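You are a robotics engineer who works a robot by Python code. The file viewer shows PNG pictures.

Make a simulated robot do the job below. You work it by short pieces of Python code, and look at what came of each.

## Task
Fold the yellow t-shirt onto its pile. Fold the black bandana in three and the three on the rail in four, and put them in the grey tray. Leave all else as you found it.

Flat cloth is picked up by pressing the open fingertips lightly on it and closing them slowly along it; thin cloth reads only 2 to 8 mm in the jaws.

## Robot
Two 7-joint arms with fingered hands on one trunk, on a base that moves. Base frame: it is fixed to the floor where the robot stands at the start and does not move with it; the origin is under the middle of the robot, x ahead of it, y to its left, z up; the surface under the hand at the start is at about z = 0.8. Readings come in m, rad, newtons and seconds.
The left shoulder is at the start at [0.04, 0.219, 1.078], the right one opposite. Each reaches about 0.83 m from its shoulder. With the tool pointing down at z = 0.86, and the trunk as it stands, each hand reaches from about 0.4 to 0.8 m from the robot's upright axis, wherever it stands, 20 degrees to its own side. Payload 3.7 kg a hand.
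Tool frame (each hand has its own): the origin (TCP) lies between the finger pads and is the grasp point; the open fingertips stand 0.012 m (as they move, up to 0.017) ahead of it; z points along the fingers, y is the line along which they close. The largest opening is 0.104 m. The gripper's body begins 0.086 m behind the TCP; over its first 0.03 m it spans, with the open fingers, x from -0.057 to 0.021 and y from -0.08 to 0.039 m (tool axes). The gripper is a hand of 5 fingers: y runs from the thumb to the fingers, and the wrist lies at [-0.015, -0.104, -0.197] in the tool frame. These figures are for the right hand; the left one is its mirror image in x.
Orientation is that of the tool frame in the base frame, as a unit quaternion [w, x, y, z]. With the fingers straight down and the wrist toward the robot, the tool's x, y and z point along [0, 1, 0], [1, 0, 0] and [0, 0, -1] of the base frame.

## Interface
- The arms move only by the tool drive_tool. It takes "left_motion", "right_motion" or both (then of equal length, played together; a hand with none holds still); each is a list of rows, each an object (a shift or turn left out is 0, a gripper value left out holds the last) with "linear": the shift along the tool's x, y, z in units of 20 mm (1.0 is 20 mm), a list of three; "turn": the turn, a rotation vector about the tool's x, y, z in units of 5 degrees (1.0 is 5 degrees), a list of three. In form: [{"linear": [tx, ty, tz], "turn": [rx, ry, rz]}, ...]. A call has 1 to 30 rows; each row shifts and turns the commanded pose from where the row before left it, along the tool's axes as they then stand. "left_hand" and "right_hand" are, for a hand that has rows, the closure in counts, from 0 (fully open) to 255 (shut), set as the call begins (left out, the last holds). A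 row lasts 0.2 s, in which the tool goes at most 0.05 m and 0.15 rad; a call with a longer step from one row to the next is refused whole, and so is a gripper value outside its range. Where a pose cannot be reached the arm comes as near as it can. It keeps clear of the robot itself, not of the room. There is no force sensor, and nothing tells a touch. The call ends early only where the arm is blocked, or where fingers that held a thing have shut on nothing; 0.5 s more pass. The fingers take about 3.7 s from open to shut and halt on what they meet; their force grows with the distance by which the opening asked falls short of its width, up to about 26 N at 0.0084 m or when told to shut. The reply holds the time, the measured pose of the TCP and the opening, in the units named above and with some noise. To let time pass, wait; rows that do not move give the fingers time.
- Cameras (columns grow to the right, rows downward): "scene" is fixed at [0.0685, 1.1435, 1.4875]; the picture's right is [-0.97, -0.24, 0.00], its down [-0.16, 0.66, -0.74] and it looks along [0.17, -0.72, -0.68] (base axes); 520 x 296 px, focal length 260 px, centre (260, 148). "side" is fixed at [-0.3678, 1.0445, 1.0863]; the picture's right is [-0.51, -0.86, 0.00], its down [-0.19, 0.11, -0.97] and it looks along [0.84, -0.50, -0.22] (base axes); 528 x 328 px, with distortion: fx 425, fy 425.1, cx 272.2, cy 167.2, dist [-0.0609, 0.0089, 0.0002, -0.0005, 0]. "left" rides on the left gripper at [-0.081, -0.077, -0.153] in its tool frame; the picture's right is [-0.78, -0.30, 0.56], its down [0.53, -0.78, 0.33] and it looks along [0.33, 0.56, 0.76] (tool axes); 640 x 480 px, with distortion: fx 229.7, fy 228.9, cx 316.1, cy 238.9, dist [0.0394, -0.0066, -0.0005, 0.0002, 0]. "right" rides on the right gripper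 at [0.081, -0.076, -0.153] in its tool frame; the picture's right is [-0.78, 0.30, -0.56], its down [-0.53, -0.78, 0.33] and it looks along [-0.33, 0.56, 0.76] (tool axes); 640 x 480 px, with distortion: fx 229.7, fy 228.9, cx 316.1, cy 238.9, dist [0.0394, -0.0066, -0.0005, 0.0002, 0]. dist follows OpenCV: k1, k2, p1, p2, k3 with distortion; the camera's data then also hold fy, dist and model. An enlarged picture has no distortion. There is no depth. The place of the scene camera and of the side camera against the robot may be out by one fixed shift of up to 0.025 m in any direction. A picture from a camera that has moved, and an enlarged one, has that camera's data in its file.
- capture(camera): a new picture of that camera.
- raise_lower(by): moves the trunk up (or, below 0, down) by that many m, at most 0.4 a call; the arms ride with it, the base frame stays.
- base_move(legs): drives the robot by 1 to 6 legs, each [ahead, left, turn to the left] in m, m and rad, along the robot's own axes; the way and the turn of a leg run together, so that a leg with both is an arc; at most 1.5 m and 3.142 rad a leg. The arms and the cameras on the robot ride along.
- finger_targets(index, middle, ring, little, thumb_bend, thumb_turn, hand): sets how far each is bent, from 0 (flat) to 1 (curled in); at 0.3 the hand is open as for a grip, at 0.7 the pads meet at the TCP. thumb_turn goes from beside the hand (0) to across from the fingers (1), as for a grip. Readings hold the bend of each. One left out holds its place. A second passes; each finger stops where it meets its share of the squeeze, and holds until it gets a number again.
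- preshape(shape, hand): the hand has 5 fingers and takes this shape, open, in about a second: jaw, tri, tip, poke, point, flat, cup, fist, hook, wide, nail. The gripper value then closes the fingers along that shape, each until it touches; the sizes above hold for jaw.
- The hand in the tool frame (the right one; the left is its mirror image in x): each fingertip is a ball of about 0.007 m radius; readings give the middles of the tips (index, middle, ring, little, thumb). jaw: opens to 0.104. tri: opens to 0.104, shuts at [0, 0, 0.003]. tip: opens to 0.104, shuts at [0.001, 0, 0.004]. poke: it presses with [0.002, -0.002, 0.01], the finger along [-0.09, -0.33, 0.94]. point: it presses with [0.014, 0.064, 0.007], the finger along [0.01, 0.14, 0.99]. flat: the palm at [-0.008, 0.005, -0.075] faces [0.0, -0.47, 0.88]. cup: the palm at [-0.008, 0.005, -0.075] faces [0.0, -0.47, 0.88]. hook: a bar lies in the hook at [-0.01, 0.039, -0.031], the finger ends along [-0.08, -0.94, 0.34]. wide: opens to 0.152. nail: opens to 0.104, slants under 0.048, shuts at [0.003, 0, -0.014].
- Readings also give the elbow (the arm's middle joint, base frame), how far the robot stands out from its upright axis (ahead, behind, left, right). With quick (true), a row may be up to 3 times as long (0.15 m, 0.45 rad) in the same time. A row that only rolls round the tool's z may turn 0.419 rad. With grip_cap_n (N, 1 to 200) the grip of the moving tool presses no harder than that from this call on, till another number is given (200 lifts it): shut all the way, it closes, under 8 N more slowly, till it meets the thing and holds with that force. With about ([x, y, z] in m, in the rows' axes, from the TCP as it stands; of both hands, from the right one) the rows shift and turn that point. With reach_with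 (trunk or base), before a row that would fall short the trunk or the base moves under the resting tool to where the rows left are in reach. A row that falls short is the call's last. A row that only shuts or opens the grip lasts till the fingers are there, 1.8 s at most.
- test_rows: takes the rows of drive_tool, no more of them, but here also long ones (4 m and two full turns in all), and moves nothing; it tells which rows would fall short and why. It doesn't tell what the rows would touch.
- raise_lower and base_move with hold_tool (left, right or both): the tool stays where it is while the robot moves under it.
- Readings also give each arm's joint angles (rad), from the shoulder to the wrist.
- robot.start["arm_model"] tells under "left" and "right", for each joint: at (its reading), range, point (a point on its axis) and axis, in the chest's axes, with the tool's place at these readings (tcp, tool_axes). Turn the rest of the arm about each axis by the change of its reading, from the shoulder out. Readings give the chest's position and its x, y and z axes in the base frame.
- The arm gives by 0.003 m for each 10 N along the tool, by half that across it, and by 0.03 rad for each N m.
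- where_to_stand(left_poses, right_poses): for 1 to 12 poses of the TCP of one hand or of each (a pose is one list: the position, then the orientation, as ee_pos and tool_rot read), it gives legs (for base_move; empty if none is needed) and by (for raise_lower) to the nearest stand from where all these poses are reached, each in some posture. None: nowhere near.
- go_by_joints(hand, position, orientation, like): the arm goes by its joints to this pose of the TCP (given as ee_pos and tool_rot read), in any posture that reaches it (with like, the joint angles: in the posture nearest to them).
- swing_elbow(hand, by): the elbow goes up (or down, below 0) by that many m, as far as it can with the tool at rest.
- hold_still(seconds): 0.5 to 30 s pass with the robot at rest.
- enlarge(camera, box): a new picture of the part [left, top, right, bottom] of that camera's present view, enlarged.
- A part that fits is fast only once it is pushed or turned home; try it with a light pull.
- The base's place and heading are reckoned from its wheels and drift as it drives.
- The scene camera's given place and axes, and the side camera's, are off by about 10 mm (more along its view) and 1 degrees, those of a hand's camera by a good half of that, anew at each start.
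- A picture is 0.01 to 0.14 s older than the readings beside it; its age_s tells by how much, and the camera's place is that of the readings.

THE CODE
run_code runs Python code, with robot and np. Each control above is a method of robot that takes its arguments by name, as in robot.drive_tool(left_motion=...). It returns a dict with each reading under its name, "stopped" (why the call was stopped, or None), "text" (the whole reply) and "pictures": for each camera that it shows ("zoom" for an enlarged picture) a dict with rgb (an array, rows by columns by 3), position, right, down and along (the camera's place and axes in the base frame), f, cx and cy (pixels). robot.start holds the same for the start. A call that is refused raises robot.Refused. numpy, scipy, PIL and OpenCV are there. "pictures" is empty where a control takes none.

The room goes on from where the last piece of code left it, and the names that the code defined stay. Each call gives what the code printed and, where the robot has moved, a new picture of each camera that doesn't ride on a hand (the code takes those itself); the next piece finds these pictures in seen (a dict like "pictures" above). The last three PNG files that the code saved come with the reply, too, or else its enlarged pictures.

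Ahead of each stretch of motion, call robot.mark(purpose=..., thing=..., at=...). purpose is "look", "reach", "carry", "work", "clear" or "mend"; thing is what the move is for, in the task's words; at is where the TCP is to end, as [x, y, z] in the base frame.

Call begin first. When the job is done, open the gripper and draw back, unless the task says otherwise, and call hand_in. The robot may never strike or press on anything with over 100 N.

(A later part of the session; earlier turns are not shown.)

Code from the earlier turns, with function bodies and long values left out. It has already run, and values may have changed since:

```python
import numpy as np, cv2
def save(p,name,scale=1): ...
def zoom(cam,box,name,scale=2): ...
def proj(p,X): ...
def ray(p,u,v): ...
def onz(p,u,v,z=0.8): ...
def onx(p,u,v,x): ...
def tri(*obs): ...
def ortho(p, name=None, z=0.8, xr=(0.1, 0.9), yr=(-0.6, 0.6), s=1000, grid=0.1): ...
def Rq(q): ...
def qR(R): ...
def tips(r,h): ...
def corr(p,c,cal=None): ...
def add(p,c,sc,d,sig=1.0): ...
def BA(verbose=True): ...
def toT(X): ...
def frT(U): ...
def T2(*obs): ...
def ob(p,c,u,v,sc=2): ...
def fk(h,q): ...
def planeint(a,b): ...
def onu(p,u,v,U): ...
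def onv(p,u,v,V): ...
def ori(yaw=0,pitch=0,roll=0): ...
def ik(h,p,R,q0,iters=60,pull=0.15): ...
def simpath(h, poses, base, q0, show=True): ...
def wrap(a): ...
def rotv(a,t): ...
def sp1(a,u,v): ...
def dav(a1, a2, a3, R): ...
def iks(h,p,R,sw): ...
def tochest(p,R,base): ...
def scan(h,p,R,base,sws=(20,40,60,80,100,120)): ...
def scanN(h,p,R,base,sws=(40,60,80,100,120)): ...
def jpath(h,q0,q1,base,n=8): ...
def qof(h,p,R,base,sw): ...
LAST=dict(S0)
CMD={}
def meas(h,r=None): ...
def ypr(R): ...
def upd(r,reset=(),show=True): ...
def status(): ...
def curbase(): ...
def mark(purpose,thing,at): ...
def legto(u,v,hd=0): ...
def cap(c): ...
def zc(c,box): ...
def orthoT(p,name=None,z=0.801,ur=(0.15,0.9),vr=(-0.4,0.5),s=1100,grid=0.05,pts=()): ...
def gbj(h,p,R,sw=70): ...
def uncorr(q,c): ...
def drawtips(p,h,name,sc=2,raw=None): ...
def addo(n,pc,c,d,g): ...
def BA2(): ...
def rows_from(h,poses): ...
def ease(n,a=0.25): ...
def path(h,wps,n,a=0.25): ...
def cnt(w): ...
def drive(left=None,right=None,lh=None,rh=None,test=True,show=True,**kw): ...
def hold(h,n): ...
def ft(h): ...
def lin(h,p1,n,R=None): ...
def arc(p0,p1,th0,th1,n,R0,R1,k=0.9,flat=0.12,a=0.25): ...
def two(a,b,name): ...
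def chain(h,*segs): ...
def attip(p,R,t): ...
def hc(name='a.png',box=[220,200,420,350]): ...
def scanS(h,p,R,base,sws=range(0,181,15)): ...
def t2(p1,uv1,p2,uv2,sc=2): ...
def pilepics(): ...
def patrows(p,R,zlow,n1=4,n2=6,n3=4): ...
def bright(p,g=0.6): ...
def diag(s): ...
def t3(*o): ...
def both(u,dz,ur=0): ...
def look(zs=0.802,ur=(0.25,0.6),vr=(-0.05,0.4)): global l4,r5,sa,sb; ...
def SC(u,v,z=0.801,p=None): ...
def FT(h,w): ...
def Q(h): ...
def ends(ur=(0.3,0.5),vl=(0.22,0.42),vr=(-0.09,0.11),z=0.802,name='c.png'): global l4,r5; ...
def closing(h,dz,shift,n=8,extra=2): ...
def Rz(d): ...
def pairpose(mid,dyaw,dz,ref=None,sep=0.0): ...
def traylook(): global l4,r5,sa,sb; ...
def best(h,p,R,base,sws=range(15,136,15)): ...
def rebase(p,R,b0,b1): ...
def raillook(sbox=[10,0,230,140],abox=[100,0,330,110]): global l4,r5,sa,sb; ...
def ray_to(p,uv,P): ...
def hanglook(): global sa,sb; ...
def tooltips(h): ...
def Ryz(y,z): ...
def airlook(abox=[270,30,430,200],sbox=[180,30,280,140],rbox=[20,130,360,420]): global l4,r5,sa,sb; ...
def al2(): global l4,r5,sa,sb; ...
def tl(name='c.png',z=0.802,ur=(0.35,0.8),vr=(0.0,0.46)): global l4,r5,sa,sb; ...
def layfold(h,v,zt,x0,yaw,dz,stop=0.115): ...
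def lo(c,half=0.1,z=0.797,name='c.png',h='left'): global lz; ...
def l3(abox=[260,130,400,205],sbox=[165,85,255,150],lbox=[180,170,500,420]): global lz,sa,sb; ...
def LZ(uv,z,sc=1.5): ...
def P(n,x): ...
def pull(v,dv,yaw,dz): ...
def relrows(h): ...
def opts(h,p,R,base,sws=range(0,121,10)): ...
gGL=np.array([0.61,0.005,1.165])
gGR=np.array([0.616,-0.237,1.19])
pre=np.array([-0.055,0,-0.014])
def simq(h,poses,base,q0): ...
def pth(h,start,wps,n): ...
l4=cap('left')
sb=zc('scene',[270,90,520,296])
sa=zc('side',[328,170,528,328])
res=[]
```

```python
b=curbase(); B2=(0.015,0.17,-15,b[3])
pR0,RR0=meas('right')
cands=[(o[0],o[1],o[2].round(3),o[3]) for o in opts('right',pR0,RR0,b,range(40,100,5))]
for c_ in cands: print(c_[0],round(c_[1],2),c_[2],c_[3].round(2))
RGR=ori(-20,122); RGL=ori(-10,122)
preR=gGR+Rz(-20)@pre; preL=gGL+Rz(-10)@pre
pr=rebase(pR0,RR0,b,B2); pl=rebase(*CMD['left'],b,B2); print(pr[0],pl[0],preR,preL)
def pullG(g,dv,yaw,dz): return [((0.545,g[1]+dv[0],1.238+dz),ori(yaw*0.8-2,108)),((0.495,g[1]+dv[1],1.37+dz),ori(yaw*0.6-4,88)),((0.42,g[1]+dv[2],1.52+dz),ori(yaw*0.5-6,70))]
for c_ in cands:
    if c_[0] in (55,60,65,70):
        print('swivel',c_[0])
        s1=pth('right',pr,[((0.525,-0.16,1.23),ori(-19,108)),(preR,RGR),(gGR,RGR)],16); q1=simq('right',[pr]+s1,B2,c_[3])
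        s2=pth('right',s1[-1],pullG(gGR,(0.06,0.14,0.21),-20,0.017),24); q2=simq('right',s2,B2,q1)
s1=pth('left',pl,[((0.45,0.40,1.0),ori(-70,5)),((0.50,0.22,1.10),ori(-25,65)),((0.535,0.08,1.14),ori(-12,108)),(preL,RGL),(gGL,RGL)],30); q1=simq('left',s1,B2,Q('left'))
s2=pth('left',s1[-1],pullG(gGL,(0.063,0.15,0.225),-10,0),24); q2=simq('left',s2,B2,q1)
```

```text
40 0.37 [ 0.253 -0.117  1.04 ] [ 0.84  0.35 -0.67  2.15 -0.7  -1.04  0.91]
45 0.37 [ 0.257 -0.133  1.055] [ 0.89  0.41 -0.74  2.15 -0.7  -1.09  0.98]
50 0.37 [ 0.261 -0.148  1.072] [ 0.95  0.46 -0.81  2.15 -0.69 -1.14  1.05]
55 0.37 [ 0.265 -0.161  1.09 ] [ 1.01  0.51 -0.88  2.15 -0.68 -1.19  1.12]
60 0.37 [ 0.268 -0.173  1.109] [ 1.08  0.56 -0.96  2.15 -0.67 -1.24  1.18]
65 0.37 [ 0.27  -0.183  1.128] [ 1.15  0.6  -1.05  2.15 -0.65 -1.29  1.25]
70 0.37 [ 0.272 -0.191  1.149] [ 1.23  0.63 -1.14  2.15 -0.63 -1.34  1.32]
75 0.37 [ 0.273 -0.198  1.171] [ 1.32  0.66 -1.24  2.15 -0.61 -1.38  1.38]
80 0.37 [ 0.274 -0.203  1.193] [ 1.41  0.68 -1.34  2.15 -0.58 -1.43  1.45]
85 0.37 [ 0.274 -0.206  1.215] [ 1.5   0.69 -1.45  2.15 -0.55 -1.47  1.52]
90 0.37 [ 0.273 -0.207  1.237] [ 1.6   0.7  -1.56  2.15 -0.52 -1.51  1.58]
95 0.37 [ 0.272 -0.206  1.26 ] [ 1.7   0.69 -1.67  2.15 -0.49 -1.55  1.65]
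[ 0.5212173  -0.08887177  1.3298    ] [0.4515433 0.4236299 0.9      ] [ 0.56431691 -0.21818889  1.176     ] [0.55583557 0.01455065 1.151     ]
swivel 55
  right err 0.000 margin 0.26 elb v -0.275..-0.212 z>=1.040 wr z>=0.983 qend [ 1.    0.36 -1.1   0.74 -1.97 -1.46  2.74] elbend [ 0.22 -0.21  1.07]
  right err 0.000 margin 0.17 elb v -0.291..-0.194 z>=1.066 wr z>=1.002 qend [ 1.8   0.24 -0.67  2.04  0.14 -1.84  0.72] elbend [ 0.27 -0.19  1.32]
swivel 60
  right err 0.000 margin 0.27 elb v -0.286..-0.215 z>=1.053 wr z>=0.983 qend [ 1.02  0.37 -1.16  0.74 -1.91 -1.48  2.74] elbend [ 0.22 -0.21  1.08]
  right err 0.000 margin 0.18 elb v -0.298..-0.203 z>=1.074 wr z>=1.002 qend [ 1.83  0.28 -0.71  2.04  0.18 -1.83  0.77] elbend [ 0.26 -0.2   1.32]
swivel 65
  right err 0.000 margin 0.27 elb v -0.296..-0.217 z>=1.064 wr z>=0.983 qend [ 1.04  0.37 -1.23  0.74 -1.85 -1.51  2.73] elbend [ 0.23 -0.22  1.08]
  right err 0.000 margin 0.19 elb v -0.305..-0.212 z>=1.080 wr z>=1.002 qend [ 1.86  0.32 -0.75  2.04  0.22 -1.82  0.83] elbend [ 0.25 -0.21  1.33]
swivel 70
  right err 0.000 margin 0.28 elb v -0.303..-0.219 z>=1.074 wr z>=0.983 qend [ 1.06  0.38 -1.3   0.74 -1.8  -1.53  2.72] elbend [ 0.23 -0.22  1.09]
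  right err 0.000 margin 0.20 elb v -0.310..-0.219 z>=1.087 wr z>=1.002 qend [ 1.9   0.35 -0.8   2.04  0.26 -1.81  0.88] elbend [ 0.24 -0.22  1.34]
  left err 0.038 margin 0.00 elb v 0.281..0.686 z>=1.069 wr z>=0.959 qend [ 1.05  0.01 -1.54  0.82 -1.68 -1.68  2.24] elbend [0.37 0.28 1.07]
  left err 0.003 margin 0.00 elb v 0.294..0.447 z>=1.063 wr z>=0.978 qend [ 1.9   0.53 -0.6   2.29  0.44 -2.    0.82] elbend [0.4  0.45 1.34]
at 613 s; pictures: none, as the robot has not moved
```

```python
cands=[(o[0],o[1],o[2].round(3),o[3]) for o in opts('right',pR0,RR0,b,(25,35,45))]
def pullG(g,dv,yaw,dz,y1): return [((0.555,g[1]+dv[0],1.245+dz),ori(yaw+(y1-yaw)*0.3,106)),((0.51,g[1]+dv[1],1.38+dz),ori(yaw+(y1-yaw)*0.7,82)),((0.46,g[1]+dv[2],1.52+dz),ori(y1,62))]
for B2 in [(0.015,0.17,-15,b[3]),(0.015,0.195,-15,b[3]),(0.015,0.15,-10,b[3])]:
    print('B2',B2)
    pr=rebase(pR0,RR0,b,B2); pl=rebase(*CMD['left'],b,B2)
    for c_ in cands:
        print(' swivel',c_[0],c_[2])
        s1=pth('right',pr,[((0.535,-0.15,1.225),ori(-19,108)),(preR,RGR),(gGR,RGR)],16); q1=simq('right',[pr]+s1,B2,c_[3])
        s2=pth('right',s1[-1],pullG(gGR,(0.07,0.15,0.21),-20,0.017,-12),24); q2=simq('right',s2,B2,q1)
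    s1=pth('left',pl,[((0.50,0.38,1.02),ori(-65,15)),((0.54,0.22,1.11),ori(-30,65)),((0.545,0.08,1.14),ori(-16,108)),(preL,ori(-14,122)),(gGL,ori(-14,122))],30); q1=simq('left',s1,B2,Q('left'))
    s2=pth('left',s1[-1],pullG(gGL,(0.073,0.16,0.225),-14,0,-18),24); q2=simq('left',s2,B2,q1)
```

```text
B2 (0.015, 0.17, -15, np.float64(1.2293))
 swivel 25 [ 0.237 -0.063  1.004]
  right err 0.000 margin 0.23 elb v -0.221..-0.103 z>=0.944 wr z>=0.983 qend [ 0.95  0.33 -0.94  0.74 -2.11 -1.41  2.77] elbend [ 0.22 -0.2   1.06]
  right err 0.000 margin 0.24 elb v -0.264..-0.181 z>=1.041 wr z>=1.003 qend [ 1.79  0.2  -0.6   1.86  0.24 -1.76  0.66] elbend [ 0.27 -0.18  1.31]
 swivel 35 [ 0.248 -0.1    1.026]
  right err 0.000 margin 0.24 elb v -0.228..-0.182 z>=0.971 wr z>=0.983 qend [ 0.96  0.34 -0.97  0.74 -2.08 -1.42  2.76] elbend [ 0.22 -0.21  1.06]
  right err 0.000 margin 0.25 elb v -0.267..-0.185 z>=1.046 wr z>=1.003 qend [ 1.8   0.21 -0.62  1.86  0.26 -1.76  0.68] elbend [ 0.27 -0.19  1.32]
 swivel 45 [ 0.257 -0.133  1.055]
  right err 0.000 margin 0.25 elb v -0.245..-0.208 z>=1.005 wr z>=0.983 qend [ 0.98  0.35 -1.02  0.74 -2.04 -1.44  2.75] elbend [ 0.22 -0.21  1.07]
  right err 0.000 margin 0.26 elb v -0.274..-0.192 z>=1.055 wr z>=1.003 qend [ 1.82  0.24 -0.65  1.86  0.29 -1.75  0.71] elbend [ 0.27 -0.19  1.32]
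  left err 0.000 margin 0.18 elb v 0.289..0.678 z>=1.043 wr z>=0.959 qend [ 0.99  0.02 -1.39  0.84  1.3   1.59 -0.82] elbend [0.36 0.29 1.06]
  left err 0.039 margin 0.00 elb v 0.255..0.469 z>=1.048 wr z>=0.978 qend [ 1.64 -0.11  0.01  2.16  2.86  2.01 -3.  ] elbend [0.4  0.26 1.27]
B2 (0.015, 0.195, -15, np.float64(1.2293))
 swivel 25 [ 0.237 -0.063  1.004]
  right err 0.000 margin 0.15 elb v -0.204..-0.077 z>=0.945 wr z>=0.983 qend [ 0.98  0.34 -0.94  0.66 -2.12 -1.43  2.85] elbend [ 0.22 -0.18  1.07]
  right err 0.000 margin 0.21 elb v -0.257..-0.193 z>=1.051 wr z>=1.003 qend [ 1.82  0.33 -0.66  1.87  0.36 -1.7   0.73] elbend [ 0.25 -0.19  1.32]
 swivel 35 [ 0.248 -0.1    1.026]
  right err 0.000 margin 0.16 elb v -0.211..-0.163 z>=0.971 wr z>=0.983 qend [ 0.99  0.34 -0.96  0.66 -2.1  -1.44  2.84] elbend [ 0.22 -0.18  1.07]
  right err 0.000 margin 0.22 elb v -0.260..-0.195 z>=1.055 wr z>=1.003 qend [ 1.83  0.34 -0.67  1.87  0.37 -1.7   0.74] elbend [ 0.25 -0.19  1.32]
 swivel 45 [ 0.257 -0.133  1.055]
  right err 0.000 margin 0.17 elb v -0.228..-0.185 z>=1.007 wr z>=0.983 qend [ 1.    0.35 -1.01  0.66 -2.05 -1.45  2.84] elbend [ 0.22 -0.19  1.07]
  right err 0.000 margin 0.23 elb v -0.266..-0.197 z>=1.062 wr z>=1.003 qend [ 1.85  0.36 -0.7   1.87  0.4  -1.68  0.77] elbend [ 0.24 -0.2   1.33]
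  left err 0.000 margin 0.19 elb v 0.281..0.698 z>=1.045 wr z>=0.959 qend [ 1.01 -0.08 -1.41  0.69 -1.82 -1.61  2.36] elbend [0.36 0.28 1.07]
  left err 0.000 margin 0.12 elb v 0.297..0.465 z>=1.052 wr z>=0.978 qend [ 1.83  0.51 -0.55  2.12  0.55 -1.85  0.77] elbend [0.4  0.47 1.32]
B2 (0.015, 0.15, -10, np.float64(1.2293))
 swivel 25 [ 0.237 -0.063  1.004]
  right err 0.000 margin 0.35 elb v -0.241..-0.124 z>=0.942 wr z>=0.983 qend [ 0.84  0.44 -0.83  0.95 -2.13 -1.36  2.66] elbend [ 0.22 -0.23  1.04]
  right err 0.000 margin 0.13 elb v -0.277..-0.155 z>=1.026 wr z>=1.003 qend [ 1.75  0.11 -0.5   1.9   0.08 -1.87  0.52] elbend [ 0.31 -0.15  1.3 ]
 swivel 35 [ 0.248 -0.1    1.026]
  right err 0.000 margin 0.35 elb v -0.250..-0.194 z>=0.968 wr z>=0.983 qend [ 0.85  0.45 -0.87  0.95 -2.09 -1.38  2.65] elbend [ 0.22 -0.24  1.05]
  right err 0.000 margin 0.14 elb v -0.282..-0.161 z>=1.033 wr z>=1.003 qend [ 1.76  0.14 -0.53  1.9   0.11 -1.87  0.55] elbend [ 0.31 -0.16  1.31]
 swivel 45 [ 0.257 -0.133  1.055]
  right err 0.000 margin 0.37 elb v -0.270..-0.229 z>=1.004 wr z>=0.983 qend [ 0.88  0.47 -0.94  0.95 -2.03 -1.4   2.63] elbend [ 0.22 -0.24  1.05]
  right err 0.000 margin 0.14 elb v -0.291..-0.173 z>=1.046 wr z>=1.003 qend [ 1.79  0.18 -0.57  1.9   0.16 -1.86  0.6 ] elbend [ 0.31 -0.17  1.31]
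  left err 0.000 margin 0.24 elb v 0.278..0.663 z>=1.059 wr z>=0.959 qend [ 1.03 -0.04 -1.5   0.79  1.38  1.62 -0.76] elbend [0.35 0.28 1.07]
  left err 0.056 margin 0.00 elb v 0.251..0.490 z>=1.062 wr z>=0.978 qend [ 1.61 -0.17  0.06  2.15  2.86  2.01 -3.  ] elbend [0.39 0.25 1.26]
at 613 s; pictures: none, as the robot has not moved
```

```python
B2=(0.015,0.18,-15,b[3])
L1=path('left',[((0.39,0.53,0.96),ori(-70,-12)),((0.45,0.43,1.01),ori(-30,5)),((0.50,0.33,1.06),ori(-4,50))],22)
print(robot.test_rows(left_motion=rows_from('left',L1))['text'][:60])
q0=simq('left',L1,b,Q('left'))
pl=rebase(*L1[-1],b,B2); pr=rebase(pR0,RR0,b,B2); print(pl[0],pr[0])
RGL=ori(-14,122); preL=gGL+Rz(-14)@pre
s1=pth('left',pl,[((0.548,0.08,1.125),ori(-16,95)),(preL,RGL),(gGL,RGL)],16); q1=simq('left',s1,B2,q0)
def pullG(g,dv,yaw,dz,y1): return [((0.568,g[1]+dv[0],1.245+dz),ori(yaw+(y1-yaw)*0.3,107)),((0.525,g[1]+dv[1],1.38+dz),ori(yaw+(y1-yaw)*0.7,82)),((0.46,g[1]+dv[2],1.53+dz),ori(y1,62))]
s2=pth('left',s1[-1],pullG(gGL,(0.083,0.17,0.225),-14,0,-18),24); q2=simq('left',s2,B2,q1)
c_=opts('right',pR0,RR0,b,(40,))[0]; print(c_[2])
s1r=pth('right',pr,[((0.535,-0.15,1.225),ori(-19,108)),(preR,RGR),(gGR,RGR)],16); q1r=simq('right',[pr]+s1r,B2,c_[3])
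s2r=pth('right',s1r[-1],pullG(gGR,(0.08,0.16,0.21),-20,0.017,-12),24); q2r=simq('right',s2r,B2,q1r)
# onward: base back, trunk down, hands down to the hang, lay-fold
B3=(-0.185,0.19,0,1.10)
for h,s,q,v,y,dz in (('left',s2,q2,0.372,-4,0),('right',s2r,q2r,0.108,4,0.016)):
    e=rebase(*s[-1],B2,B3); print(h,e[0].round(3))
    s3=pth(h,e,[((0.227,v,1.12+dz),ori(y,20))],16); q3=simq(h,s3,B3,q)
    sv=CMD[h]; CMD[h]=s3[-1]; s4=layfold(h,v,1.105+dz*0.75,0.227,y,dz*0.75); CMD[h]=sv
    s4+=pth(h,s4[-1],[((0.272,v,0.82+dz*0.75),ori(y,46)),((0.245,v,0.843+dz*0.75),ori(y,46))],10); q4=simq(h,s4,B3,q3)
    if h=='left': qL4,sL4=q4,s4
```

```text
every row is in reach
left fingertips at the last pose, as n
  left err 0.000 margin 0.21 elb v 0.646..0.722 z>=1.129 wr z>=1.107 qend [ 1.09  0.85 -1.52  2.26 -0.4  -1.34  1.61] elbend [0.22 0.65 1.13]
[0.55040401 0.16963073 1.06      ] [ 0.5212173  -0.07887177  1.3298    ]
  left err 0.000 margin 0.26 elb v 0.286..0.542 z>=1.052 wr z>=0.961 qend [ 1.02 -0.01 -1.46  0.79 -1.78 -1.62  2.33] elbend [0.36 0.29 1.07]
  left err 0.000 margin 0.12 elb v 0.301..0.500 z>=1.060 wr z>=0.978 qend [ 1.96  0.67 -0.69  2.1   0.71 -1.74  0.88] elbend [0.38 0.5  1.34]
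[ 0.25281889 -0.11704313  1.040131  ]
  right err 0.000 margin 0.21 elb v -0.229..-0.198 z>=0.988 wr z>=0.983 qend [ 0.98  0.34 -0.99  0.71 -2.07 -1.43  2.79] elbend [ 0.22 -0.2   1.07]
  right err 0.000 margin 0.27 elb v -0.254..-0.183 z>=1.052 wr z>=1.003 qend [ 1.82  0.24 -0.61  1.83  0.3  -1.73  0.67] elbend [ 0.27 -0.18  1.32]
left [0.232 0.353 1.401]
  left err 0.000 margin 0.15 elb v 0.598..0.670 z>=1.169 wr z>=1.270 qend [ 1.91  1.04 -1.2   2.37  1.23 -1.6   1.22] elbend [0.02 0.67 1.17]
  left err 0.000 margin 0.13 elb v 0.582..0.678 z>=0.974 wr z>=0.883 qend [ 0.77  1.08 -1.61  2.38 -0.74 -1.31  1.76] elbend [-0.03  0.68  0.98]
right [0.298 0.105 1.418]
  right err 0.000 margin 0.00 elb v -0.196..-0.098 z>=1.176 wr z>=1.286 qend [ 1.92  0.6  -1.17  2.24  1.16 -1.83  1.43] elbend [ 0.11 -0.2   1.2 ]
  right err 0.000 margin 0.18 elb v -0.211..-0.138 z>=0.950 wr z>=0.895 qend [ 0.98  0.66 -1.78  2.33 -0.61 -1.67  1.65] elbend [ 0.07 -0.21  0.95]
at 613 s; pictures: scene, side
```

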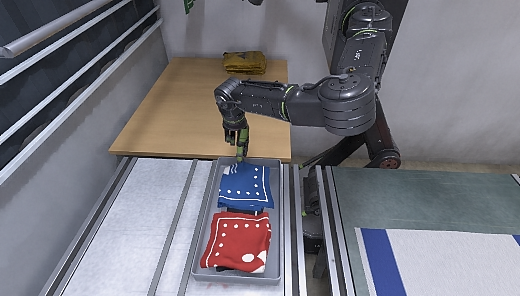

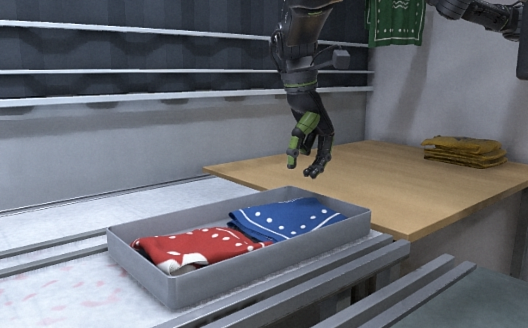

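```python
mark('reach','green bandana on the rail',gGL)
drive(left=L1,lh=cnt(0.066))
r=robot.swing_elbow(hand='right',by=-0.17); print(r['text'][-200:] if r['stopped'] else ''); upd(r,('right',))
print(LAST['stands out'])
```

```text
t 618.2 stopped None base [-0.0192  0.2039] -0.2 chest z 1.2297
  left [0.5003 0.3271 1.0608] [-3.4 50.  -0.4] d_cmd [ 0.3 -2.9  0.8] w 0.065 elb [0.22 0.64 1.13] q [ 1.08  0.84 -1.5   2.26 -0.4  -1.35  1.59]
  right [0.5353 0.0813 1.3298] [-1.9 85.  -1.9] d_cmd [ 0.9 -1.2 -0.2] w 0.0655 elb [ 0.27 -0.21  1.22] q [ 1.5   0.7  -1.44  2.15 -0.55 -1.47  1.51]

t 619.7 stopped None base [-0.0192  0.2039] -0.2 chest z 1.2297
  left [0.5005 0.3285 1.0606] [-3.6 49.9 -0.4] d_cmd [ 0.5 -1.5  0.6] w 0.065 elb [0.22 0.64 1.12] q [ 1.08  0.84 -1.5   2.26 -0.4  -1.35  1.59]
  right [0.5354 0.0822 1.3301] [-1.4 84.9 -2.6] d_cmd [0. 0. 0.] w 0.0655 elb [ 0.25 -0.12  1.05] q [ 0.86  0.39 -0.69  2.15 -0.69 -1.06  0.94]
[0.58, 0.29, 0.51, 0.4]
at 620 s; pictures: scene, side
```

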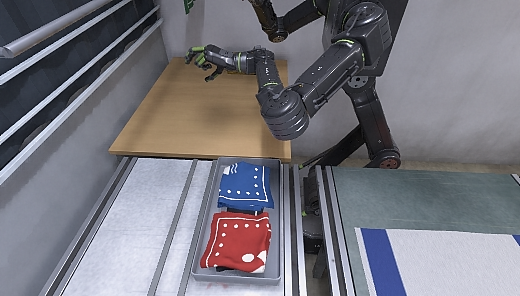

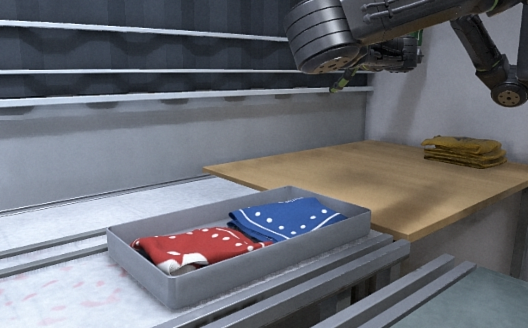

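```python
e=toT(LAST['right_elbow']); print(e)
assert e[1]>-0.16
r=robot.base_move(legs=[legto(0.015,0.18,-15)]); upd(r,('left','right')); print(curbase(),LAST['stands out'])
r5=cap('right'); l4=cap('left'); two(bright(l4,0.8),bright(r5,0.8),'c.png')
sa=zc('side',[330,0,460,80]); save(bright(sa,0.8),'a.png',2)
```

```text
[ 0.2534 -0.125   1.048 ]
t 621.6 stopped None base [0.0156 0.1756] -15.1 chest z 1.2299
  left [0.5498 0.1662 1.0605] [-18.4  49.9  -0.5] d_cmd [0. 0. 0.] w 0.065 elb [0.36 0.54 1.12] q [ 1.08  0.84 -1.5   2.26 -0.4  -1.35  1.59]
  right [ 0.521  -0.0806  1.3299] [-16.5  85.   -2.1] d_cmd [0. 0. 0.] w 0.0655 elb [ 0.19 -0.21  1.05] q [ 0.86  0.39 -0.69  2.15 -0.7  -1.07  0.94]
(np.float64(0.0146), np.float64(0.1777), np.float64(-15.101465289847479), np.float64(1.2299)) [0.58, 0.29, 0.51, 0.4]
at 622 s; pictures: scene, side, c.png, a.png
```

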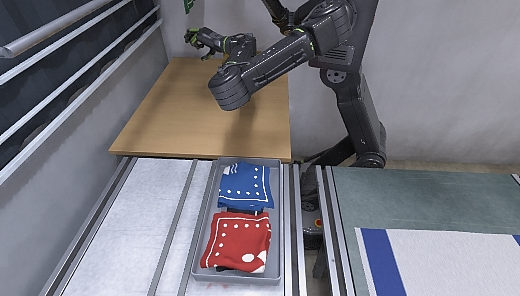

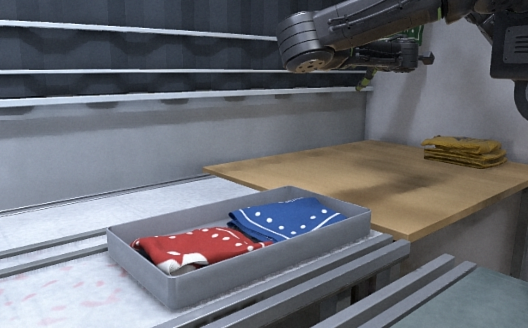

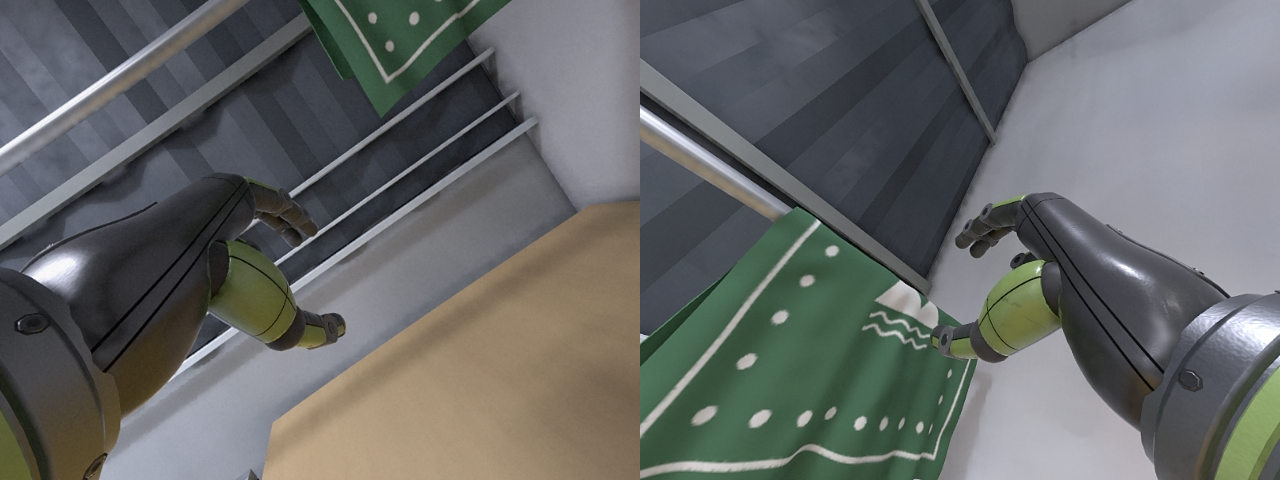

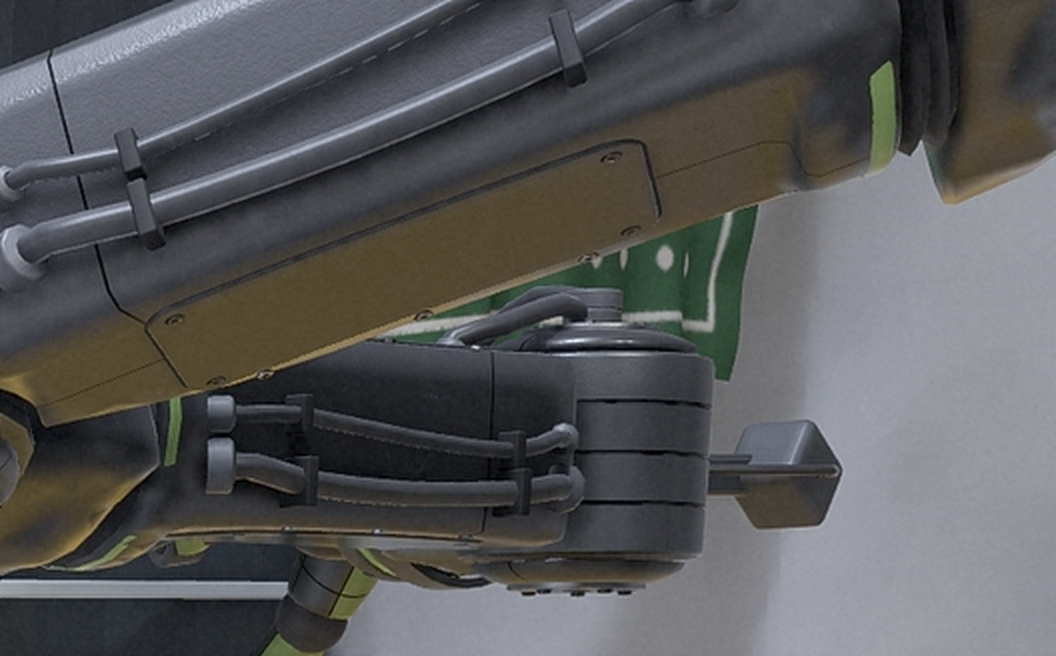

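```python
rA=zc('right',[220,380,380,480]); lA=zc('left',[310,20,470,140])
b=curbase()
L=path('left',[((0.546,0.08,1.12),ori(-16,95)),(preL+[-0.004,0,0],RGL)],14)
R_=path('right',[((0.532,-0.15,1.225),ori(-19,108)),(preR+[-0.008,0,-0.004],RGR)],14)
simq('left',L,b,Q('left')); simq('right',R_,b,Q('right'))
mark('reach','green bandana on the rail',gGL)
drive(left=L,right=R_)
print(LAST['stands out'])
sb=zc('scene',[160,0,260,57]); save(bright(sb,0.8),'b.png',2)
l4,r5=hc('c.png',[190,170,470,380]); two(lA,rA,'a.png')
```

```text
left err 0.000 margin 0.26 elb v 0.326..0.540 z>=1.048 wr z>=0.958 qend [ 0.95  0.12 -1.51  1.12 -1.81 -1.66  2.12] elbend [0.36 0.33 1.05]
  right err 0.000 margin 0.38 elb v -0.234..-0.210 z>=0.996 wr z>=0.979 qend [ 0.76  0.49 -0.91  1.12 -2.09 -1.39  2.61] elbend [ 0.16 -0.23  1.03]
t 625.5 stopped None base [0.0156 0.1756] -15.1 chest z 1.2293
  left [0.5531 0.018  1.1505] [166.3  58.2 179.6] d_cmd [ 0.5 -0.3 -0.5] w 0.065 elb [0.37 0.33 1.07] q [ 1.04  0.12 -1.66  1.13 -1.68 -1.74  2.1 ]
  right [ 0.556  -0.2184  1.1721] [160.3  57.9 179.9] d_cmd [-0.3 -0.2  0.1] w 0.0655 elb [ 0.15 -0.23  1.02] q [ 0.73  0.48 -0.84  1.14 -2.14 -1.36  2.62]
[0.66, 0.29, 0.3, 0.43]
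at 626 s; pictures: scene, side, b.png, c.png, a.png
```

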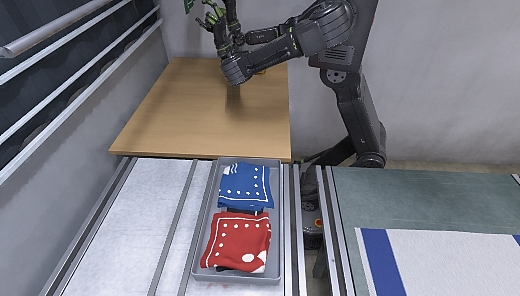

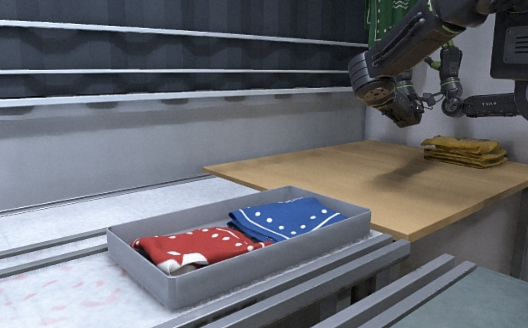

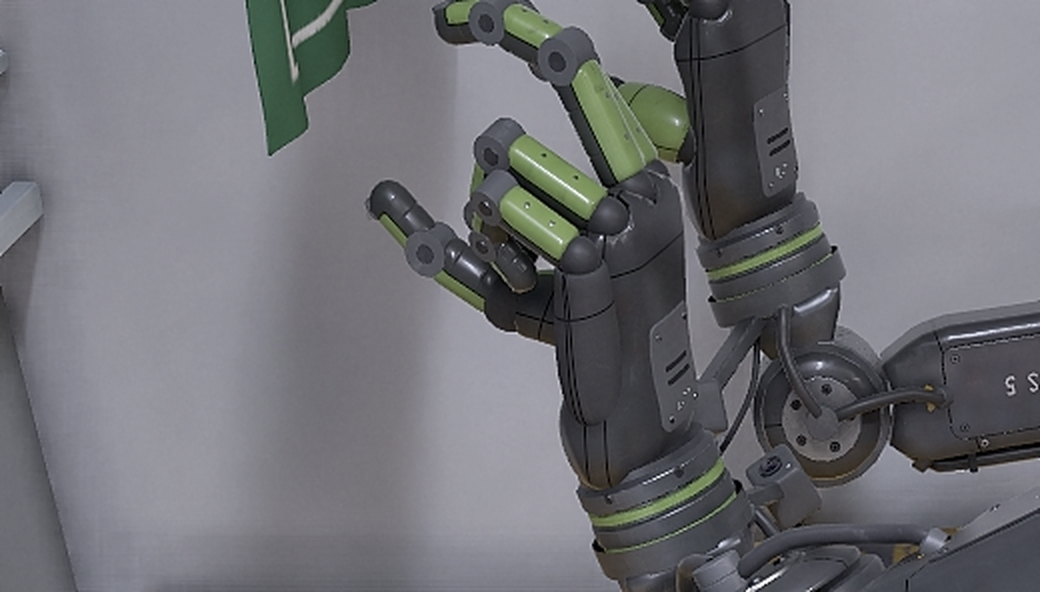

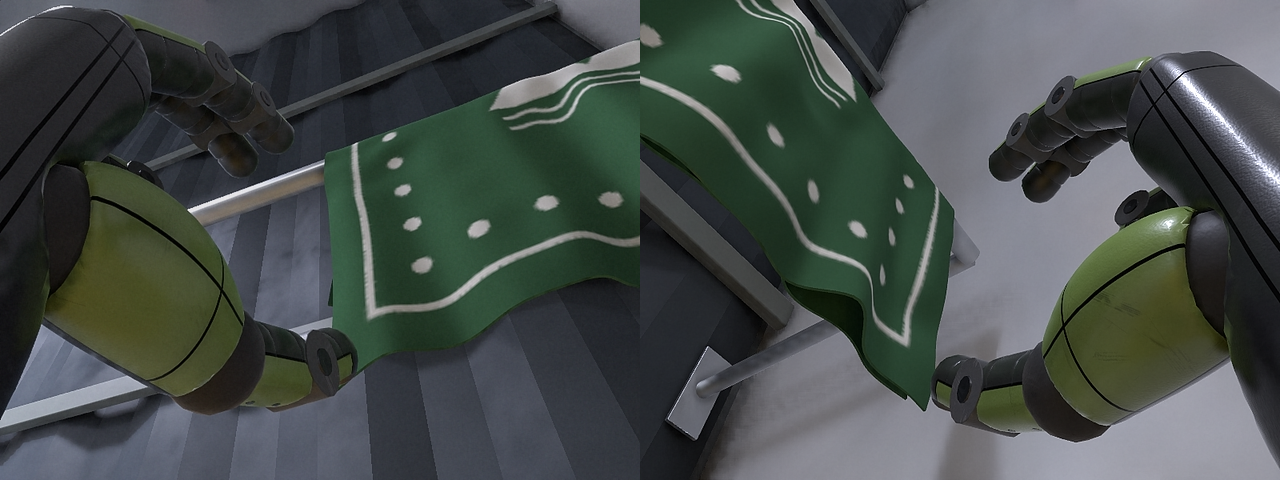

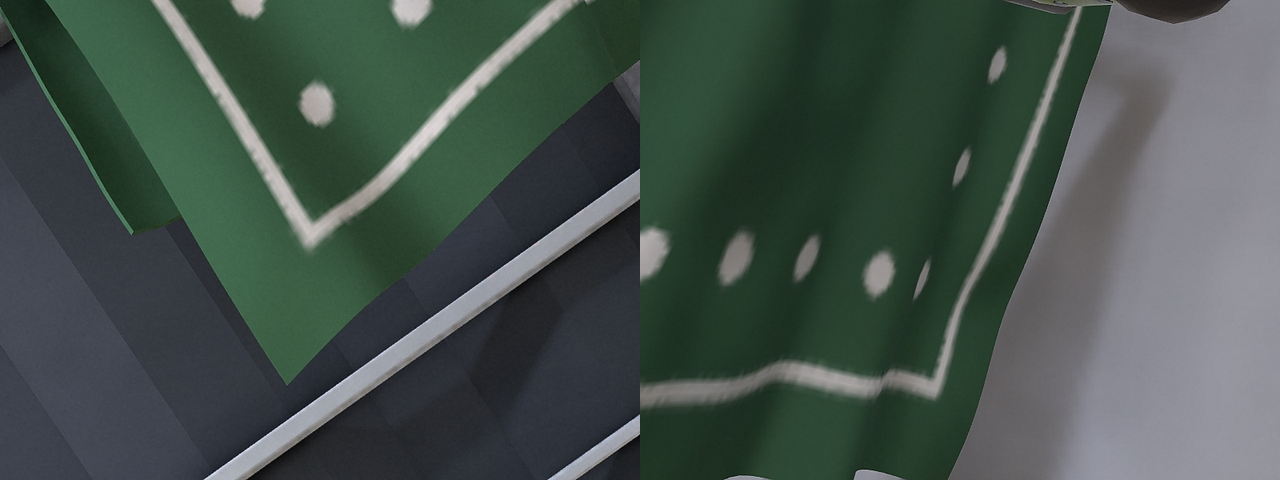

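```python
P('Lline',T2((lA,311,240),(l4,371,314))); P('Lline sb',T2((sb,295/2,80/2),(l4,371,314)))
P('Rline',T2((rA,296,391),(r5,265,343)))
P('R dot',T2((rA,283,278),(r5,242,273))); P('R dot2',T2((rA,238,274),(r5,217,229)))
P('R wave',T2((rA,243,383),(r5,228,277)))
for U in (0.61,0.62,0.63,0.64,0.65): print(U,'front corner',np.round(onu(r5,285,410,U),3),'back corner',np.round(onu(r5,264,400,U),3))
print('proj thumb in sb',proj(sb,frT(ft('left')[4]))*2,'mid',proj(sb,frT(ft('left')[1]))*2)
print('hand cam thumb',proj(l4,frT(ft('left')[4])),proj(r5,frT(ft('right')[4])),'idx',proj(l4,frT(ft('left')[0])),proj(r5,frT(ft('right')[0])))
lf=cap('left'); save(bright(lf,0.8),'a.png',1.6); rf=zc('right',[230,240,350,370]); save(bright(rf,0.6),'b.png',1.5)
```

```text
Lline [0.6082 0.0072 1.1627] [0.0002 0.0002]
Lline sb [0.6094 0.0073 1.1654] [0.0012 0.0012]
Rline [ 0.6187 -0.2465  1.1897] [0.0013 0.0013]
R dot [ 0.6195 -0.2257  1.2148] [0.0014 0.0014]
R dot2 [ 0.6139 -0.2003  1.2151] [0.0017 0.0017]
R wave [ 0.6108 -0.2116  1.1934] [0.0004 0.0004]
0.61 front corner [ 0.61  -0.254  1.159] back corner [ 0.61  -0.242  1.156]
0.62 front corner [ 0.62  -0.267  1.171] back corner [ 0.62  -0.254  1.167]
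0.63 front corner [ 0.63  -0.28   1.183] back corner [ 0.63  -0.265  1.178]
0.64 front corner [ 0.64  -0.293  1.194] back corner [ 0.64  -0.277  1.19 ]
0.65 front corner [ 0.65  -0.306  1.206] back corner [ 0.65  -0.289  1.202]
proj thumb in sb [397.27553742 223.7393016 ] mid [456.59287371  43.53873121]
hand cam thumb [333.32005109 360.12091456] [311.94938968 385.18550136] idx [278.85079147 134.49908607] [361.7707668  164.50096762]
at 626 s; pictures: a.png, b.png
```

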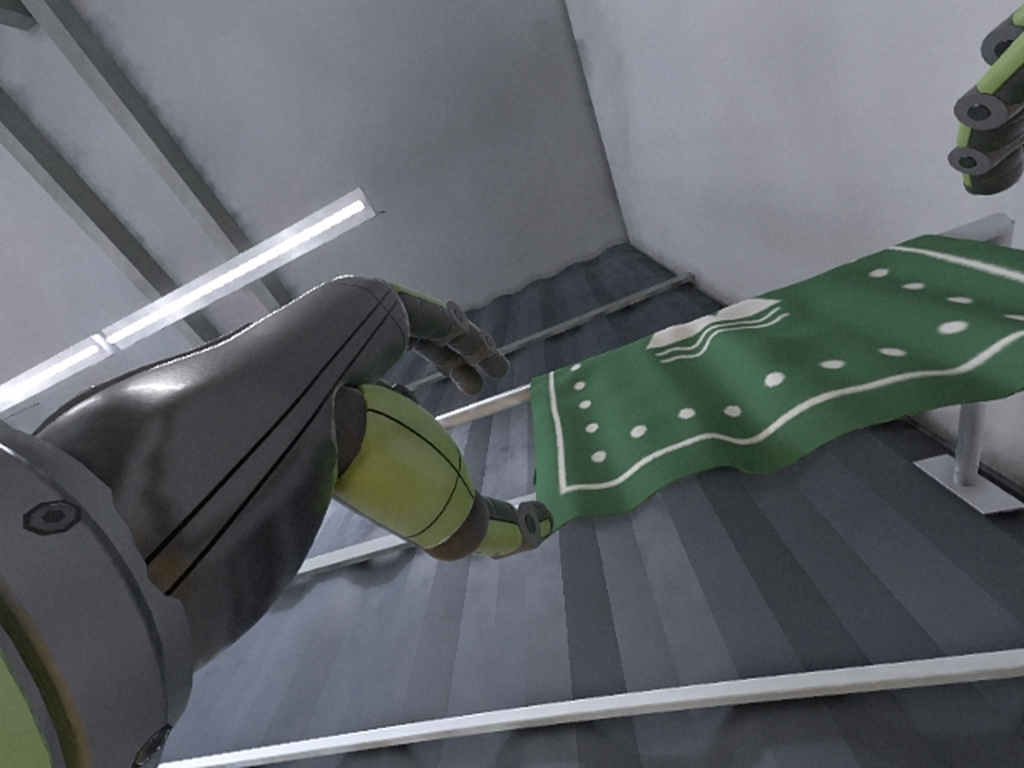

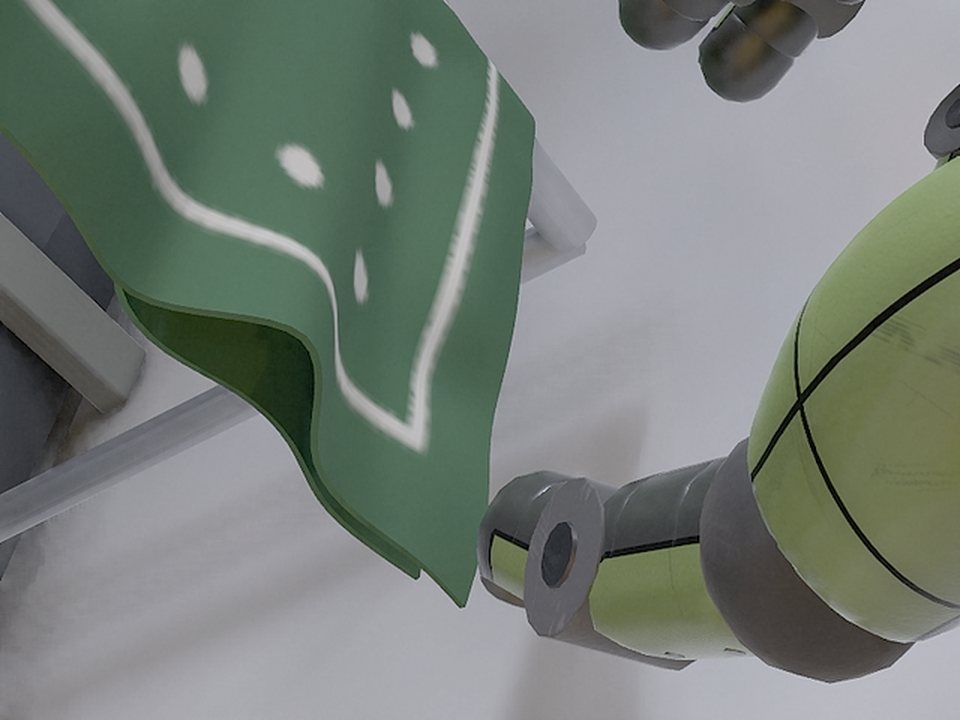

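```python
fr=[(120,288),(170,308),(230,320),(290,332),(315,370),(318,440),(325,490),(375,540),(420,570),(463,605)]
bk=[(122,298),(160,345),(215,383),(265,418),(295,458),(320,502),(370,548),(417,577)]
for z in (1.170,):
    print('front',[tuple(toT(onz(rf,x/1.5,y/1.5,z))[:2].round(3).tolist()) for x,y in fr])
for z in (1.172,1.178,1.185):
    print('back',z,[tuple(toT(onz(rf,x/1.5,y/1.5,z))[:2].round(3).tolist()) for x,y in bk])
lz=zc('left',[520,190,640,290]); save(bright(lz,0.6),'a.png',1.5)
print(tooltips('right')[[0,1,4]], ft('right')[[0,1,4]])
```

```text
front [(0.619, -0.182), (0.616, -0.189), (0.61, -0.196), (0.605, -0.202), (0.606, -0.21), (0.615, -0.222), (0.621, -0.231), (0.622, -0.245), (0.62, -0.255), (0.619, -0.266)]
back 1.172 [(0.622, -0.185), (0.623, -0.195), (0.622, -0.205), (0.62, -0.215), (0.622, -0.224), (0.625, -0.235), (0.625, -0.248), (0.623, -0.258)]
back 1.178 [(0.627, -0.188), (0.629, -0.198), (0.627, -0.209), (0.625, -0.22), (0.627, -0.229), (0.63, -0.24), (0.63, -0.254), (0.628, -0.264)]
back 1.185 [(0.633, -0.192), (0.635, -0.202), (0.633, -0.214), (0.631, -0.225), (0.633, -0.235), (0.636, -0.246), (0.637, -0.26), (0.634, -0.272)]
[[ 0.0086  0.0399  0.0043]
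 [-0.0091  0.0403  0.0041]
 [-0.0005 -0.0414  0.0035]] [[ 0.5424 -0.2044  1.2082]
 [ 0.5361 -0.2209  1.2084]
 [ 0.5793 -0.2273  1.1389]]
at 626 s; pictures: a.png
```

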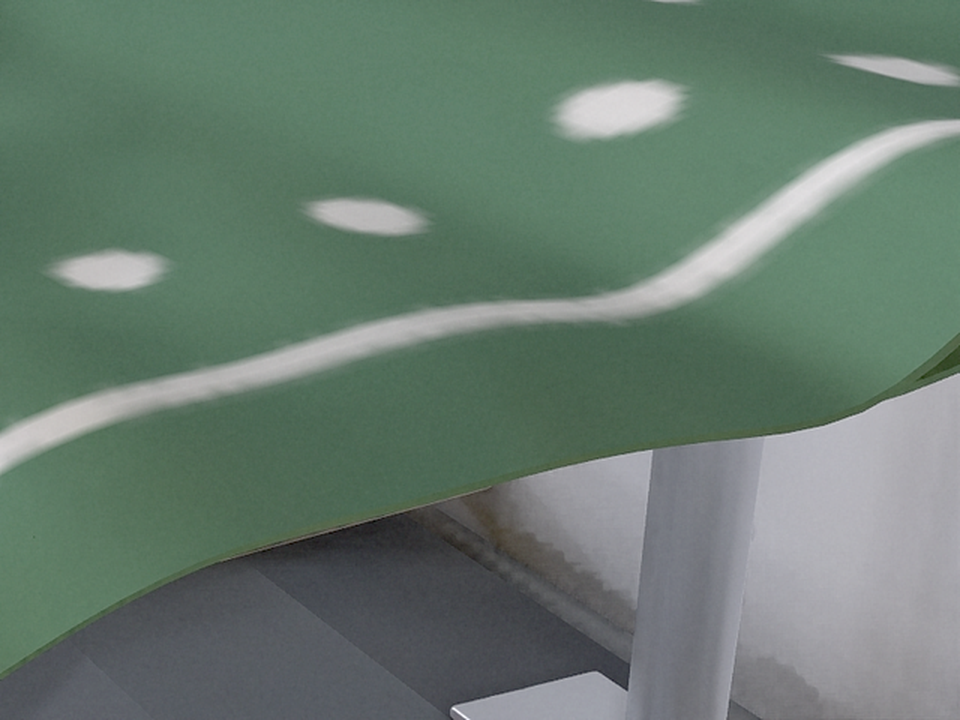

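```python
gL=np.array([0.6115,0.003,1.161]); d=Rz(-14)@np.array([0.008,0,0.014])
L=path('left',[(gL-d,RGL),(gL,RGL)],7)
simq('left',L,curbase(),Q('left'))
mark('reach','green bandana on the rail, left corner',gL)
drive(left=L)
drive(left=hold('left',3),lh=255,grip_cap_n=10)
print(tooltips('left')[[0,1,4]],LAST['left_gripper_width'])
l4,r5=hc('c.png',[190,170,470,380]); sb=zc('scene',[160,0,260,57]); save(bright(sb,0.8),'b.png',2)
```

```text
left err 0.000 margin 0.28 elb v 0.281..0.319 z>=1.061 wr z>=0.954 qend [ 1.02 -0.01 -1.47  0.78 -1.76 -1.64  2.34] elbend [0.37 0.28 1.07]
t 628.0 stopped None base [0.0156 0.1756] -15.1 chest z 1.2293
  left [0.6109 0.0025 1.1608] [166.1  58.2 179.9] d_cmd [-0.6 -0.5 -0.2] w 0.065 elb [0.37 0.28 1.08] q [ 1.08 -0.02 -1.61  0.78 -1.63 -1.69  2.33]
  right [ 0.5559 -0.2193  1.1717] [160.4  58.  179.8] d_cmd [-0.4 -1.1 -0.3] w 0.0655 elb [ 0.15 -0.23  1.02] q [ 0.73  0.48 -0.84  1.14 -2.14 -1.36  2.62]
t 632.1 stopped None base [0.0156 0.1756] -15.1 chest z 1.2293
  left [0.6111 0.0025 1.1608] [166.1  58.2 179.9] d_cmd [-0.4 -0.5 -0.2] w 0.0 elb [0.37 0.28 1.08] q [ 1.08 -0.02 -1.61  0.78 -1.63 -1.69  2.33]
  right [ 0.5559 -0.2192  1.1717] [160.5  58.  179.9] d_cmd [-0.4 -1.  -0.3] w 0.0655 elb [ 0.15 -0.23  1.02] q [ 0.73  0.48 -0.84  1.14 -2.14 -1.36  2.62]
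[[-0.0084 -0.0008  0.0022]
 [ 0.0077  0.0014  0.0045]
 [ 0.0013 -0.0106  0.0036]] 0.0
at 632 s; pictures: scene, side, c.png, b.png
```

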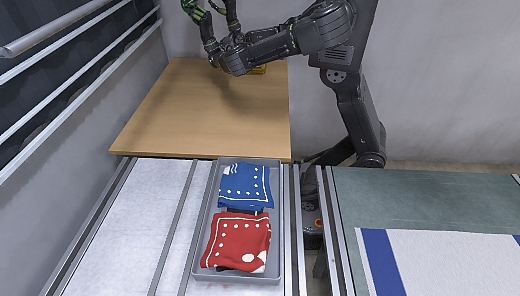

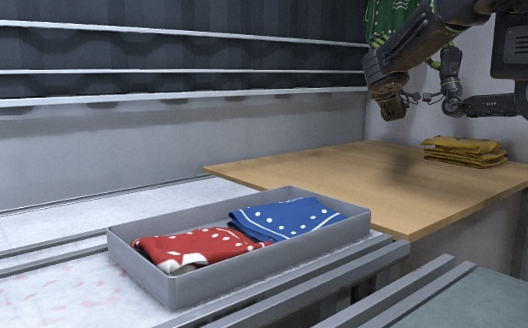

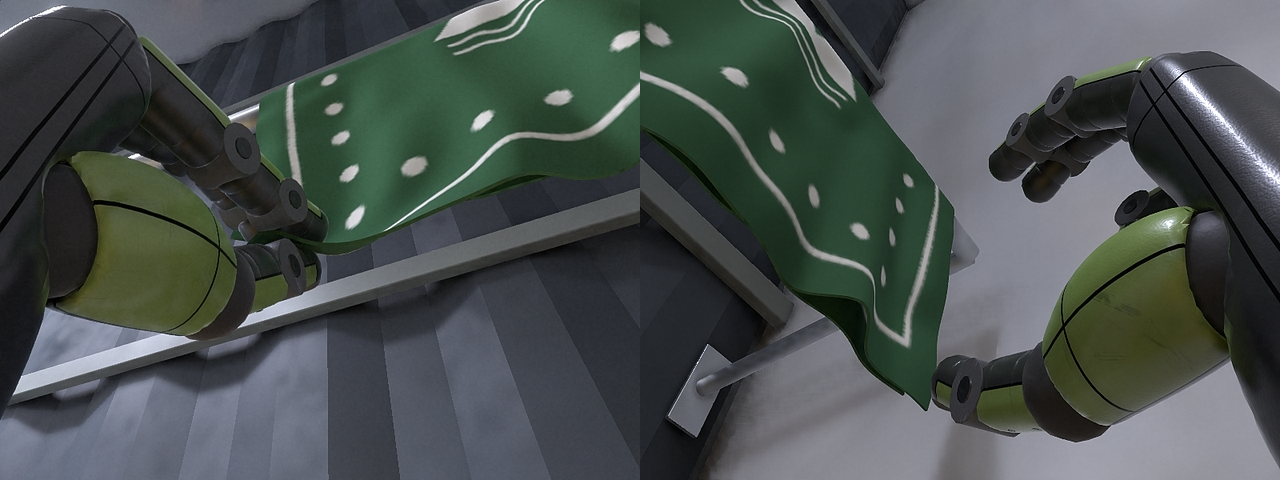

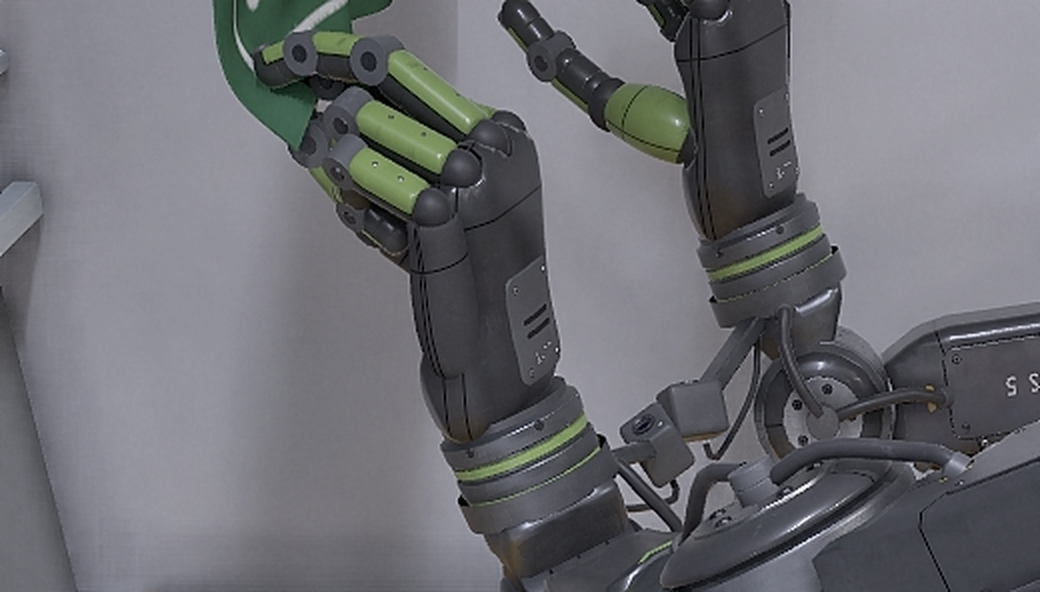

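```python
L=path('left',[(gL+[-0.012,0.055,-0.030],RGL)],8)
simq('left',L,curbase(),Q('left'))
mark('work','green bandana, draw the front layer down',L[-1][0])
drive(left=L)
l4=cap('left'); r5=cap('right'); two(bright(l4,0.7),bright(r5,0.7),'c.png'); sb=zc('scene',[150,0,250,57]); save(bright(sb,0.8),'b.png',2)
rf=zc('right',[170,200,350,380]); save(bright(rf,0.6),'a.png',1.5)
```

```text
left err 0.000 margin 0.32 elb v 0.285..0.340 z>=1.046 wr z>=0.938 qend [ 0.94  0.17 -1.47  0.98 -1.81 -1.68  2.31] elbend [0.37 0.34 1.05]
t 634.2 stopped None base [0.0156 0.1756] -15.1 chest z 1.2293
  left [0.5991 0.0584 1.1303] [166.1  58.2 179.7] d_cmd [-0.4  0.4 -0.7] w 0.0 elb [0.37 0.34 1.06] q [ 1.02  0.16 -1.63  0.99 -1.67 -1.75  2.29]
  right [ 0.5559 -0.2191  1.1717] [160.4  58.  179.8] d_cmd [-0.4 -0.9 -0.3] w 0.0655 elb [ 0.15 -0.23  1.02] q [ 0.73  0.48 -0.84  1.14 -2.14 -1.36  2.62]
at 637 s; pictures: scene, side, c.png, b.png, a.png
```

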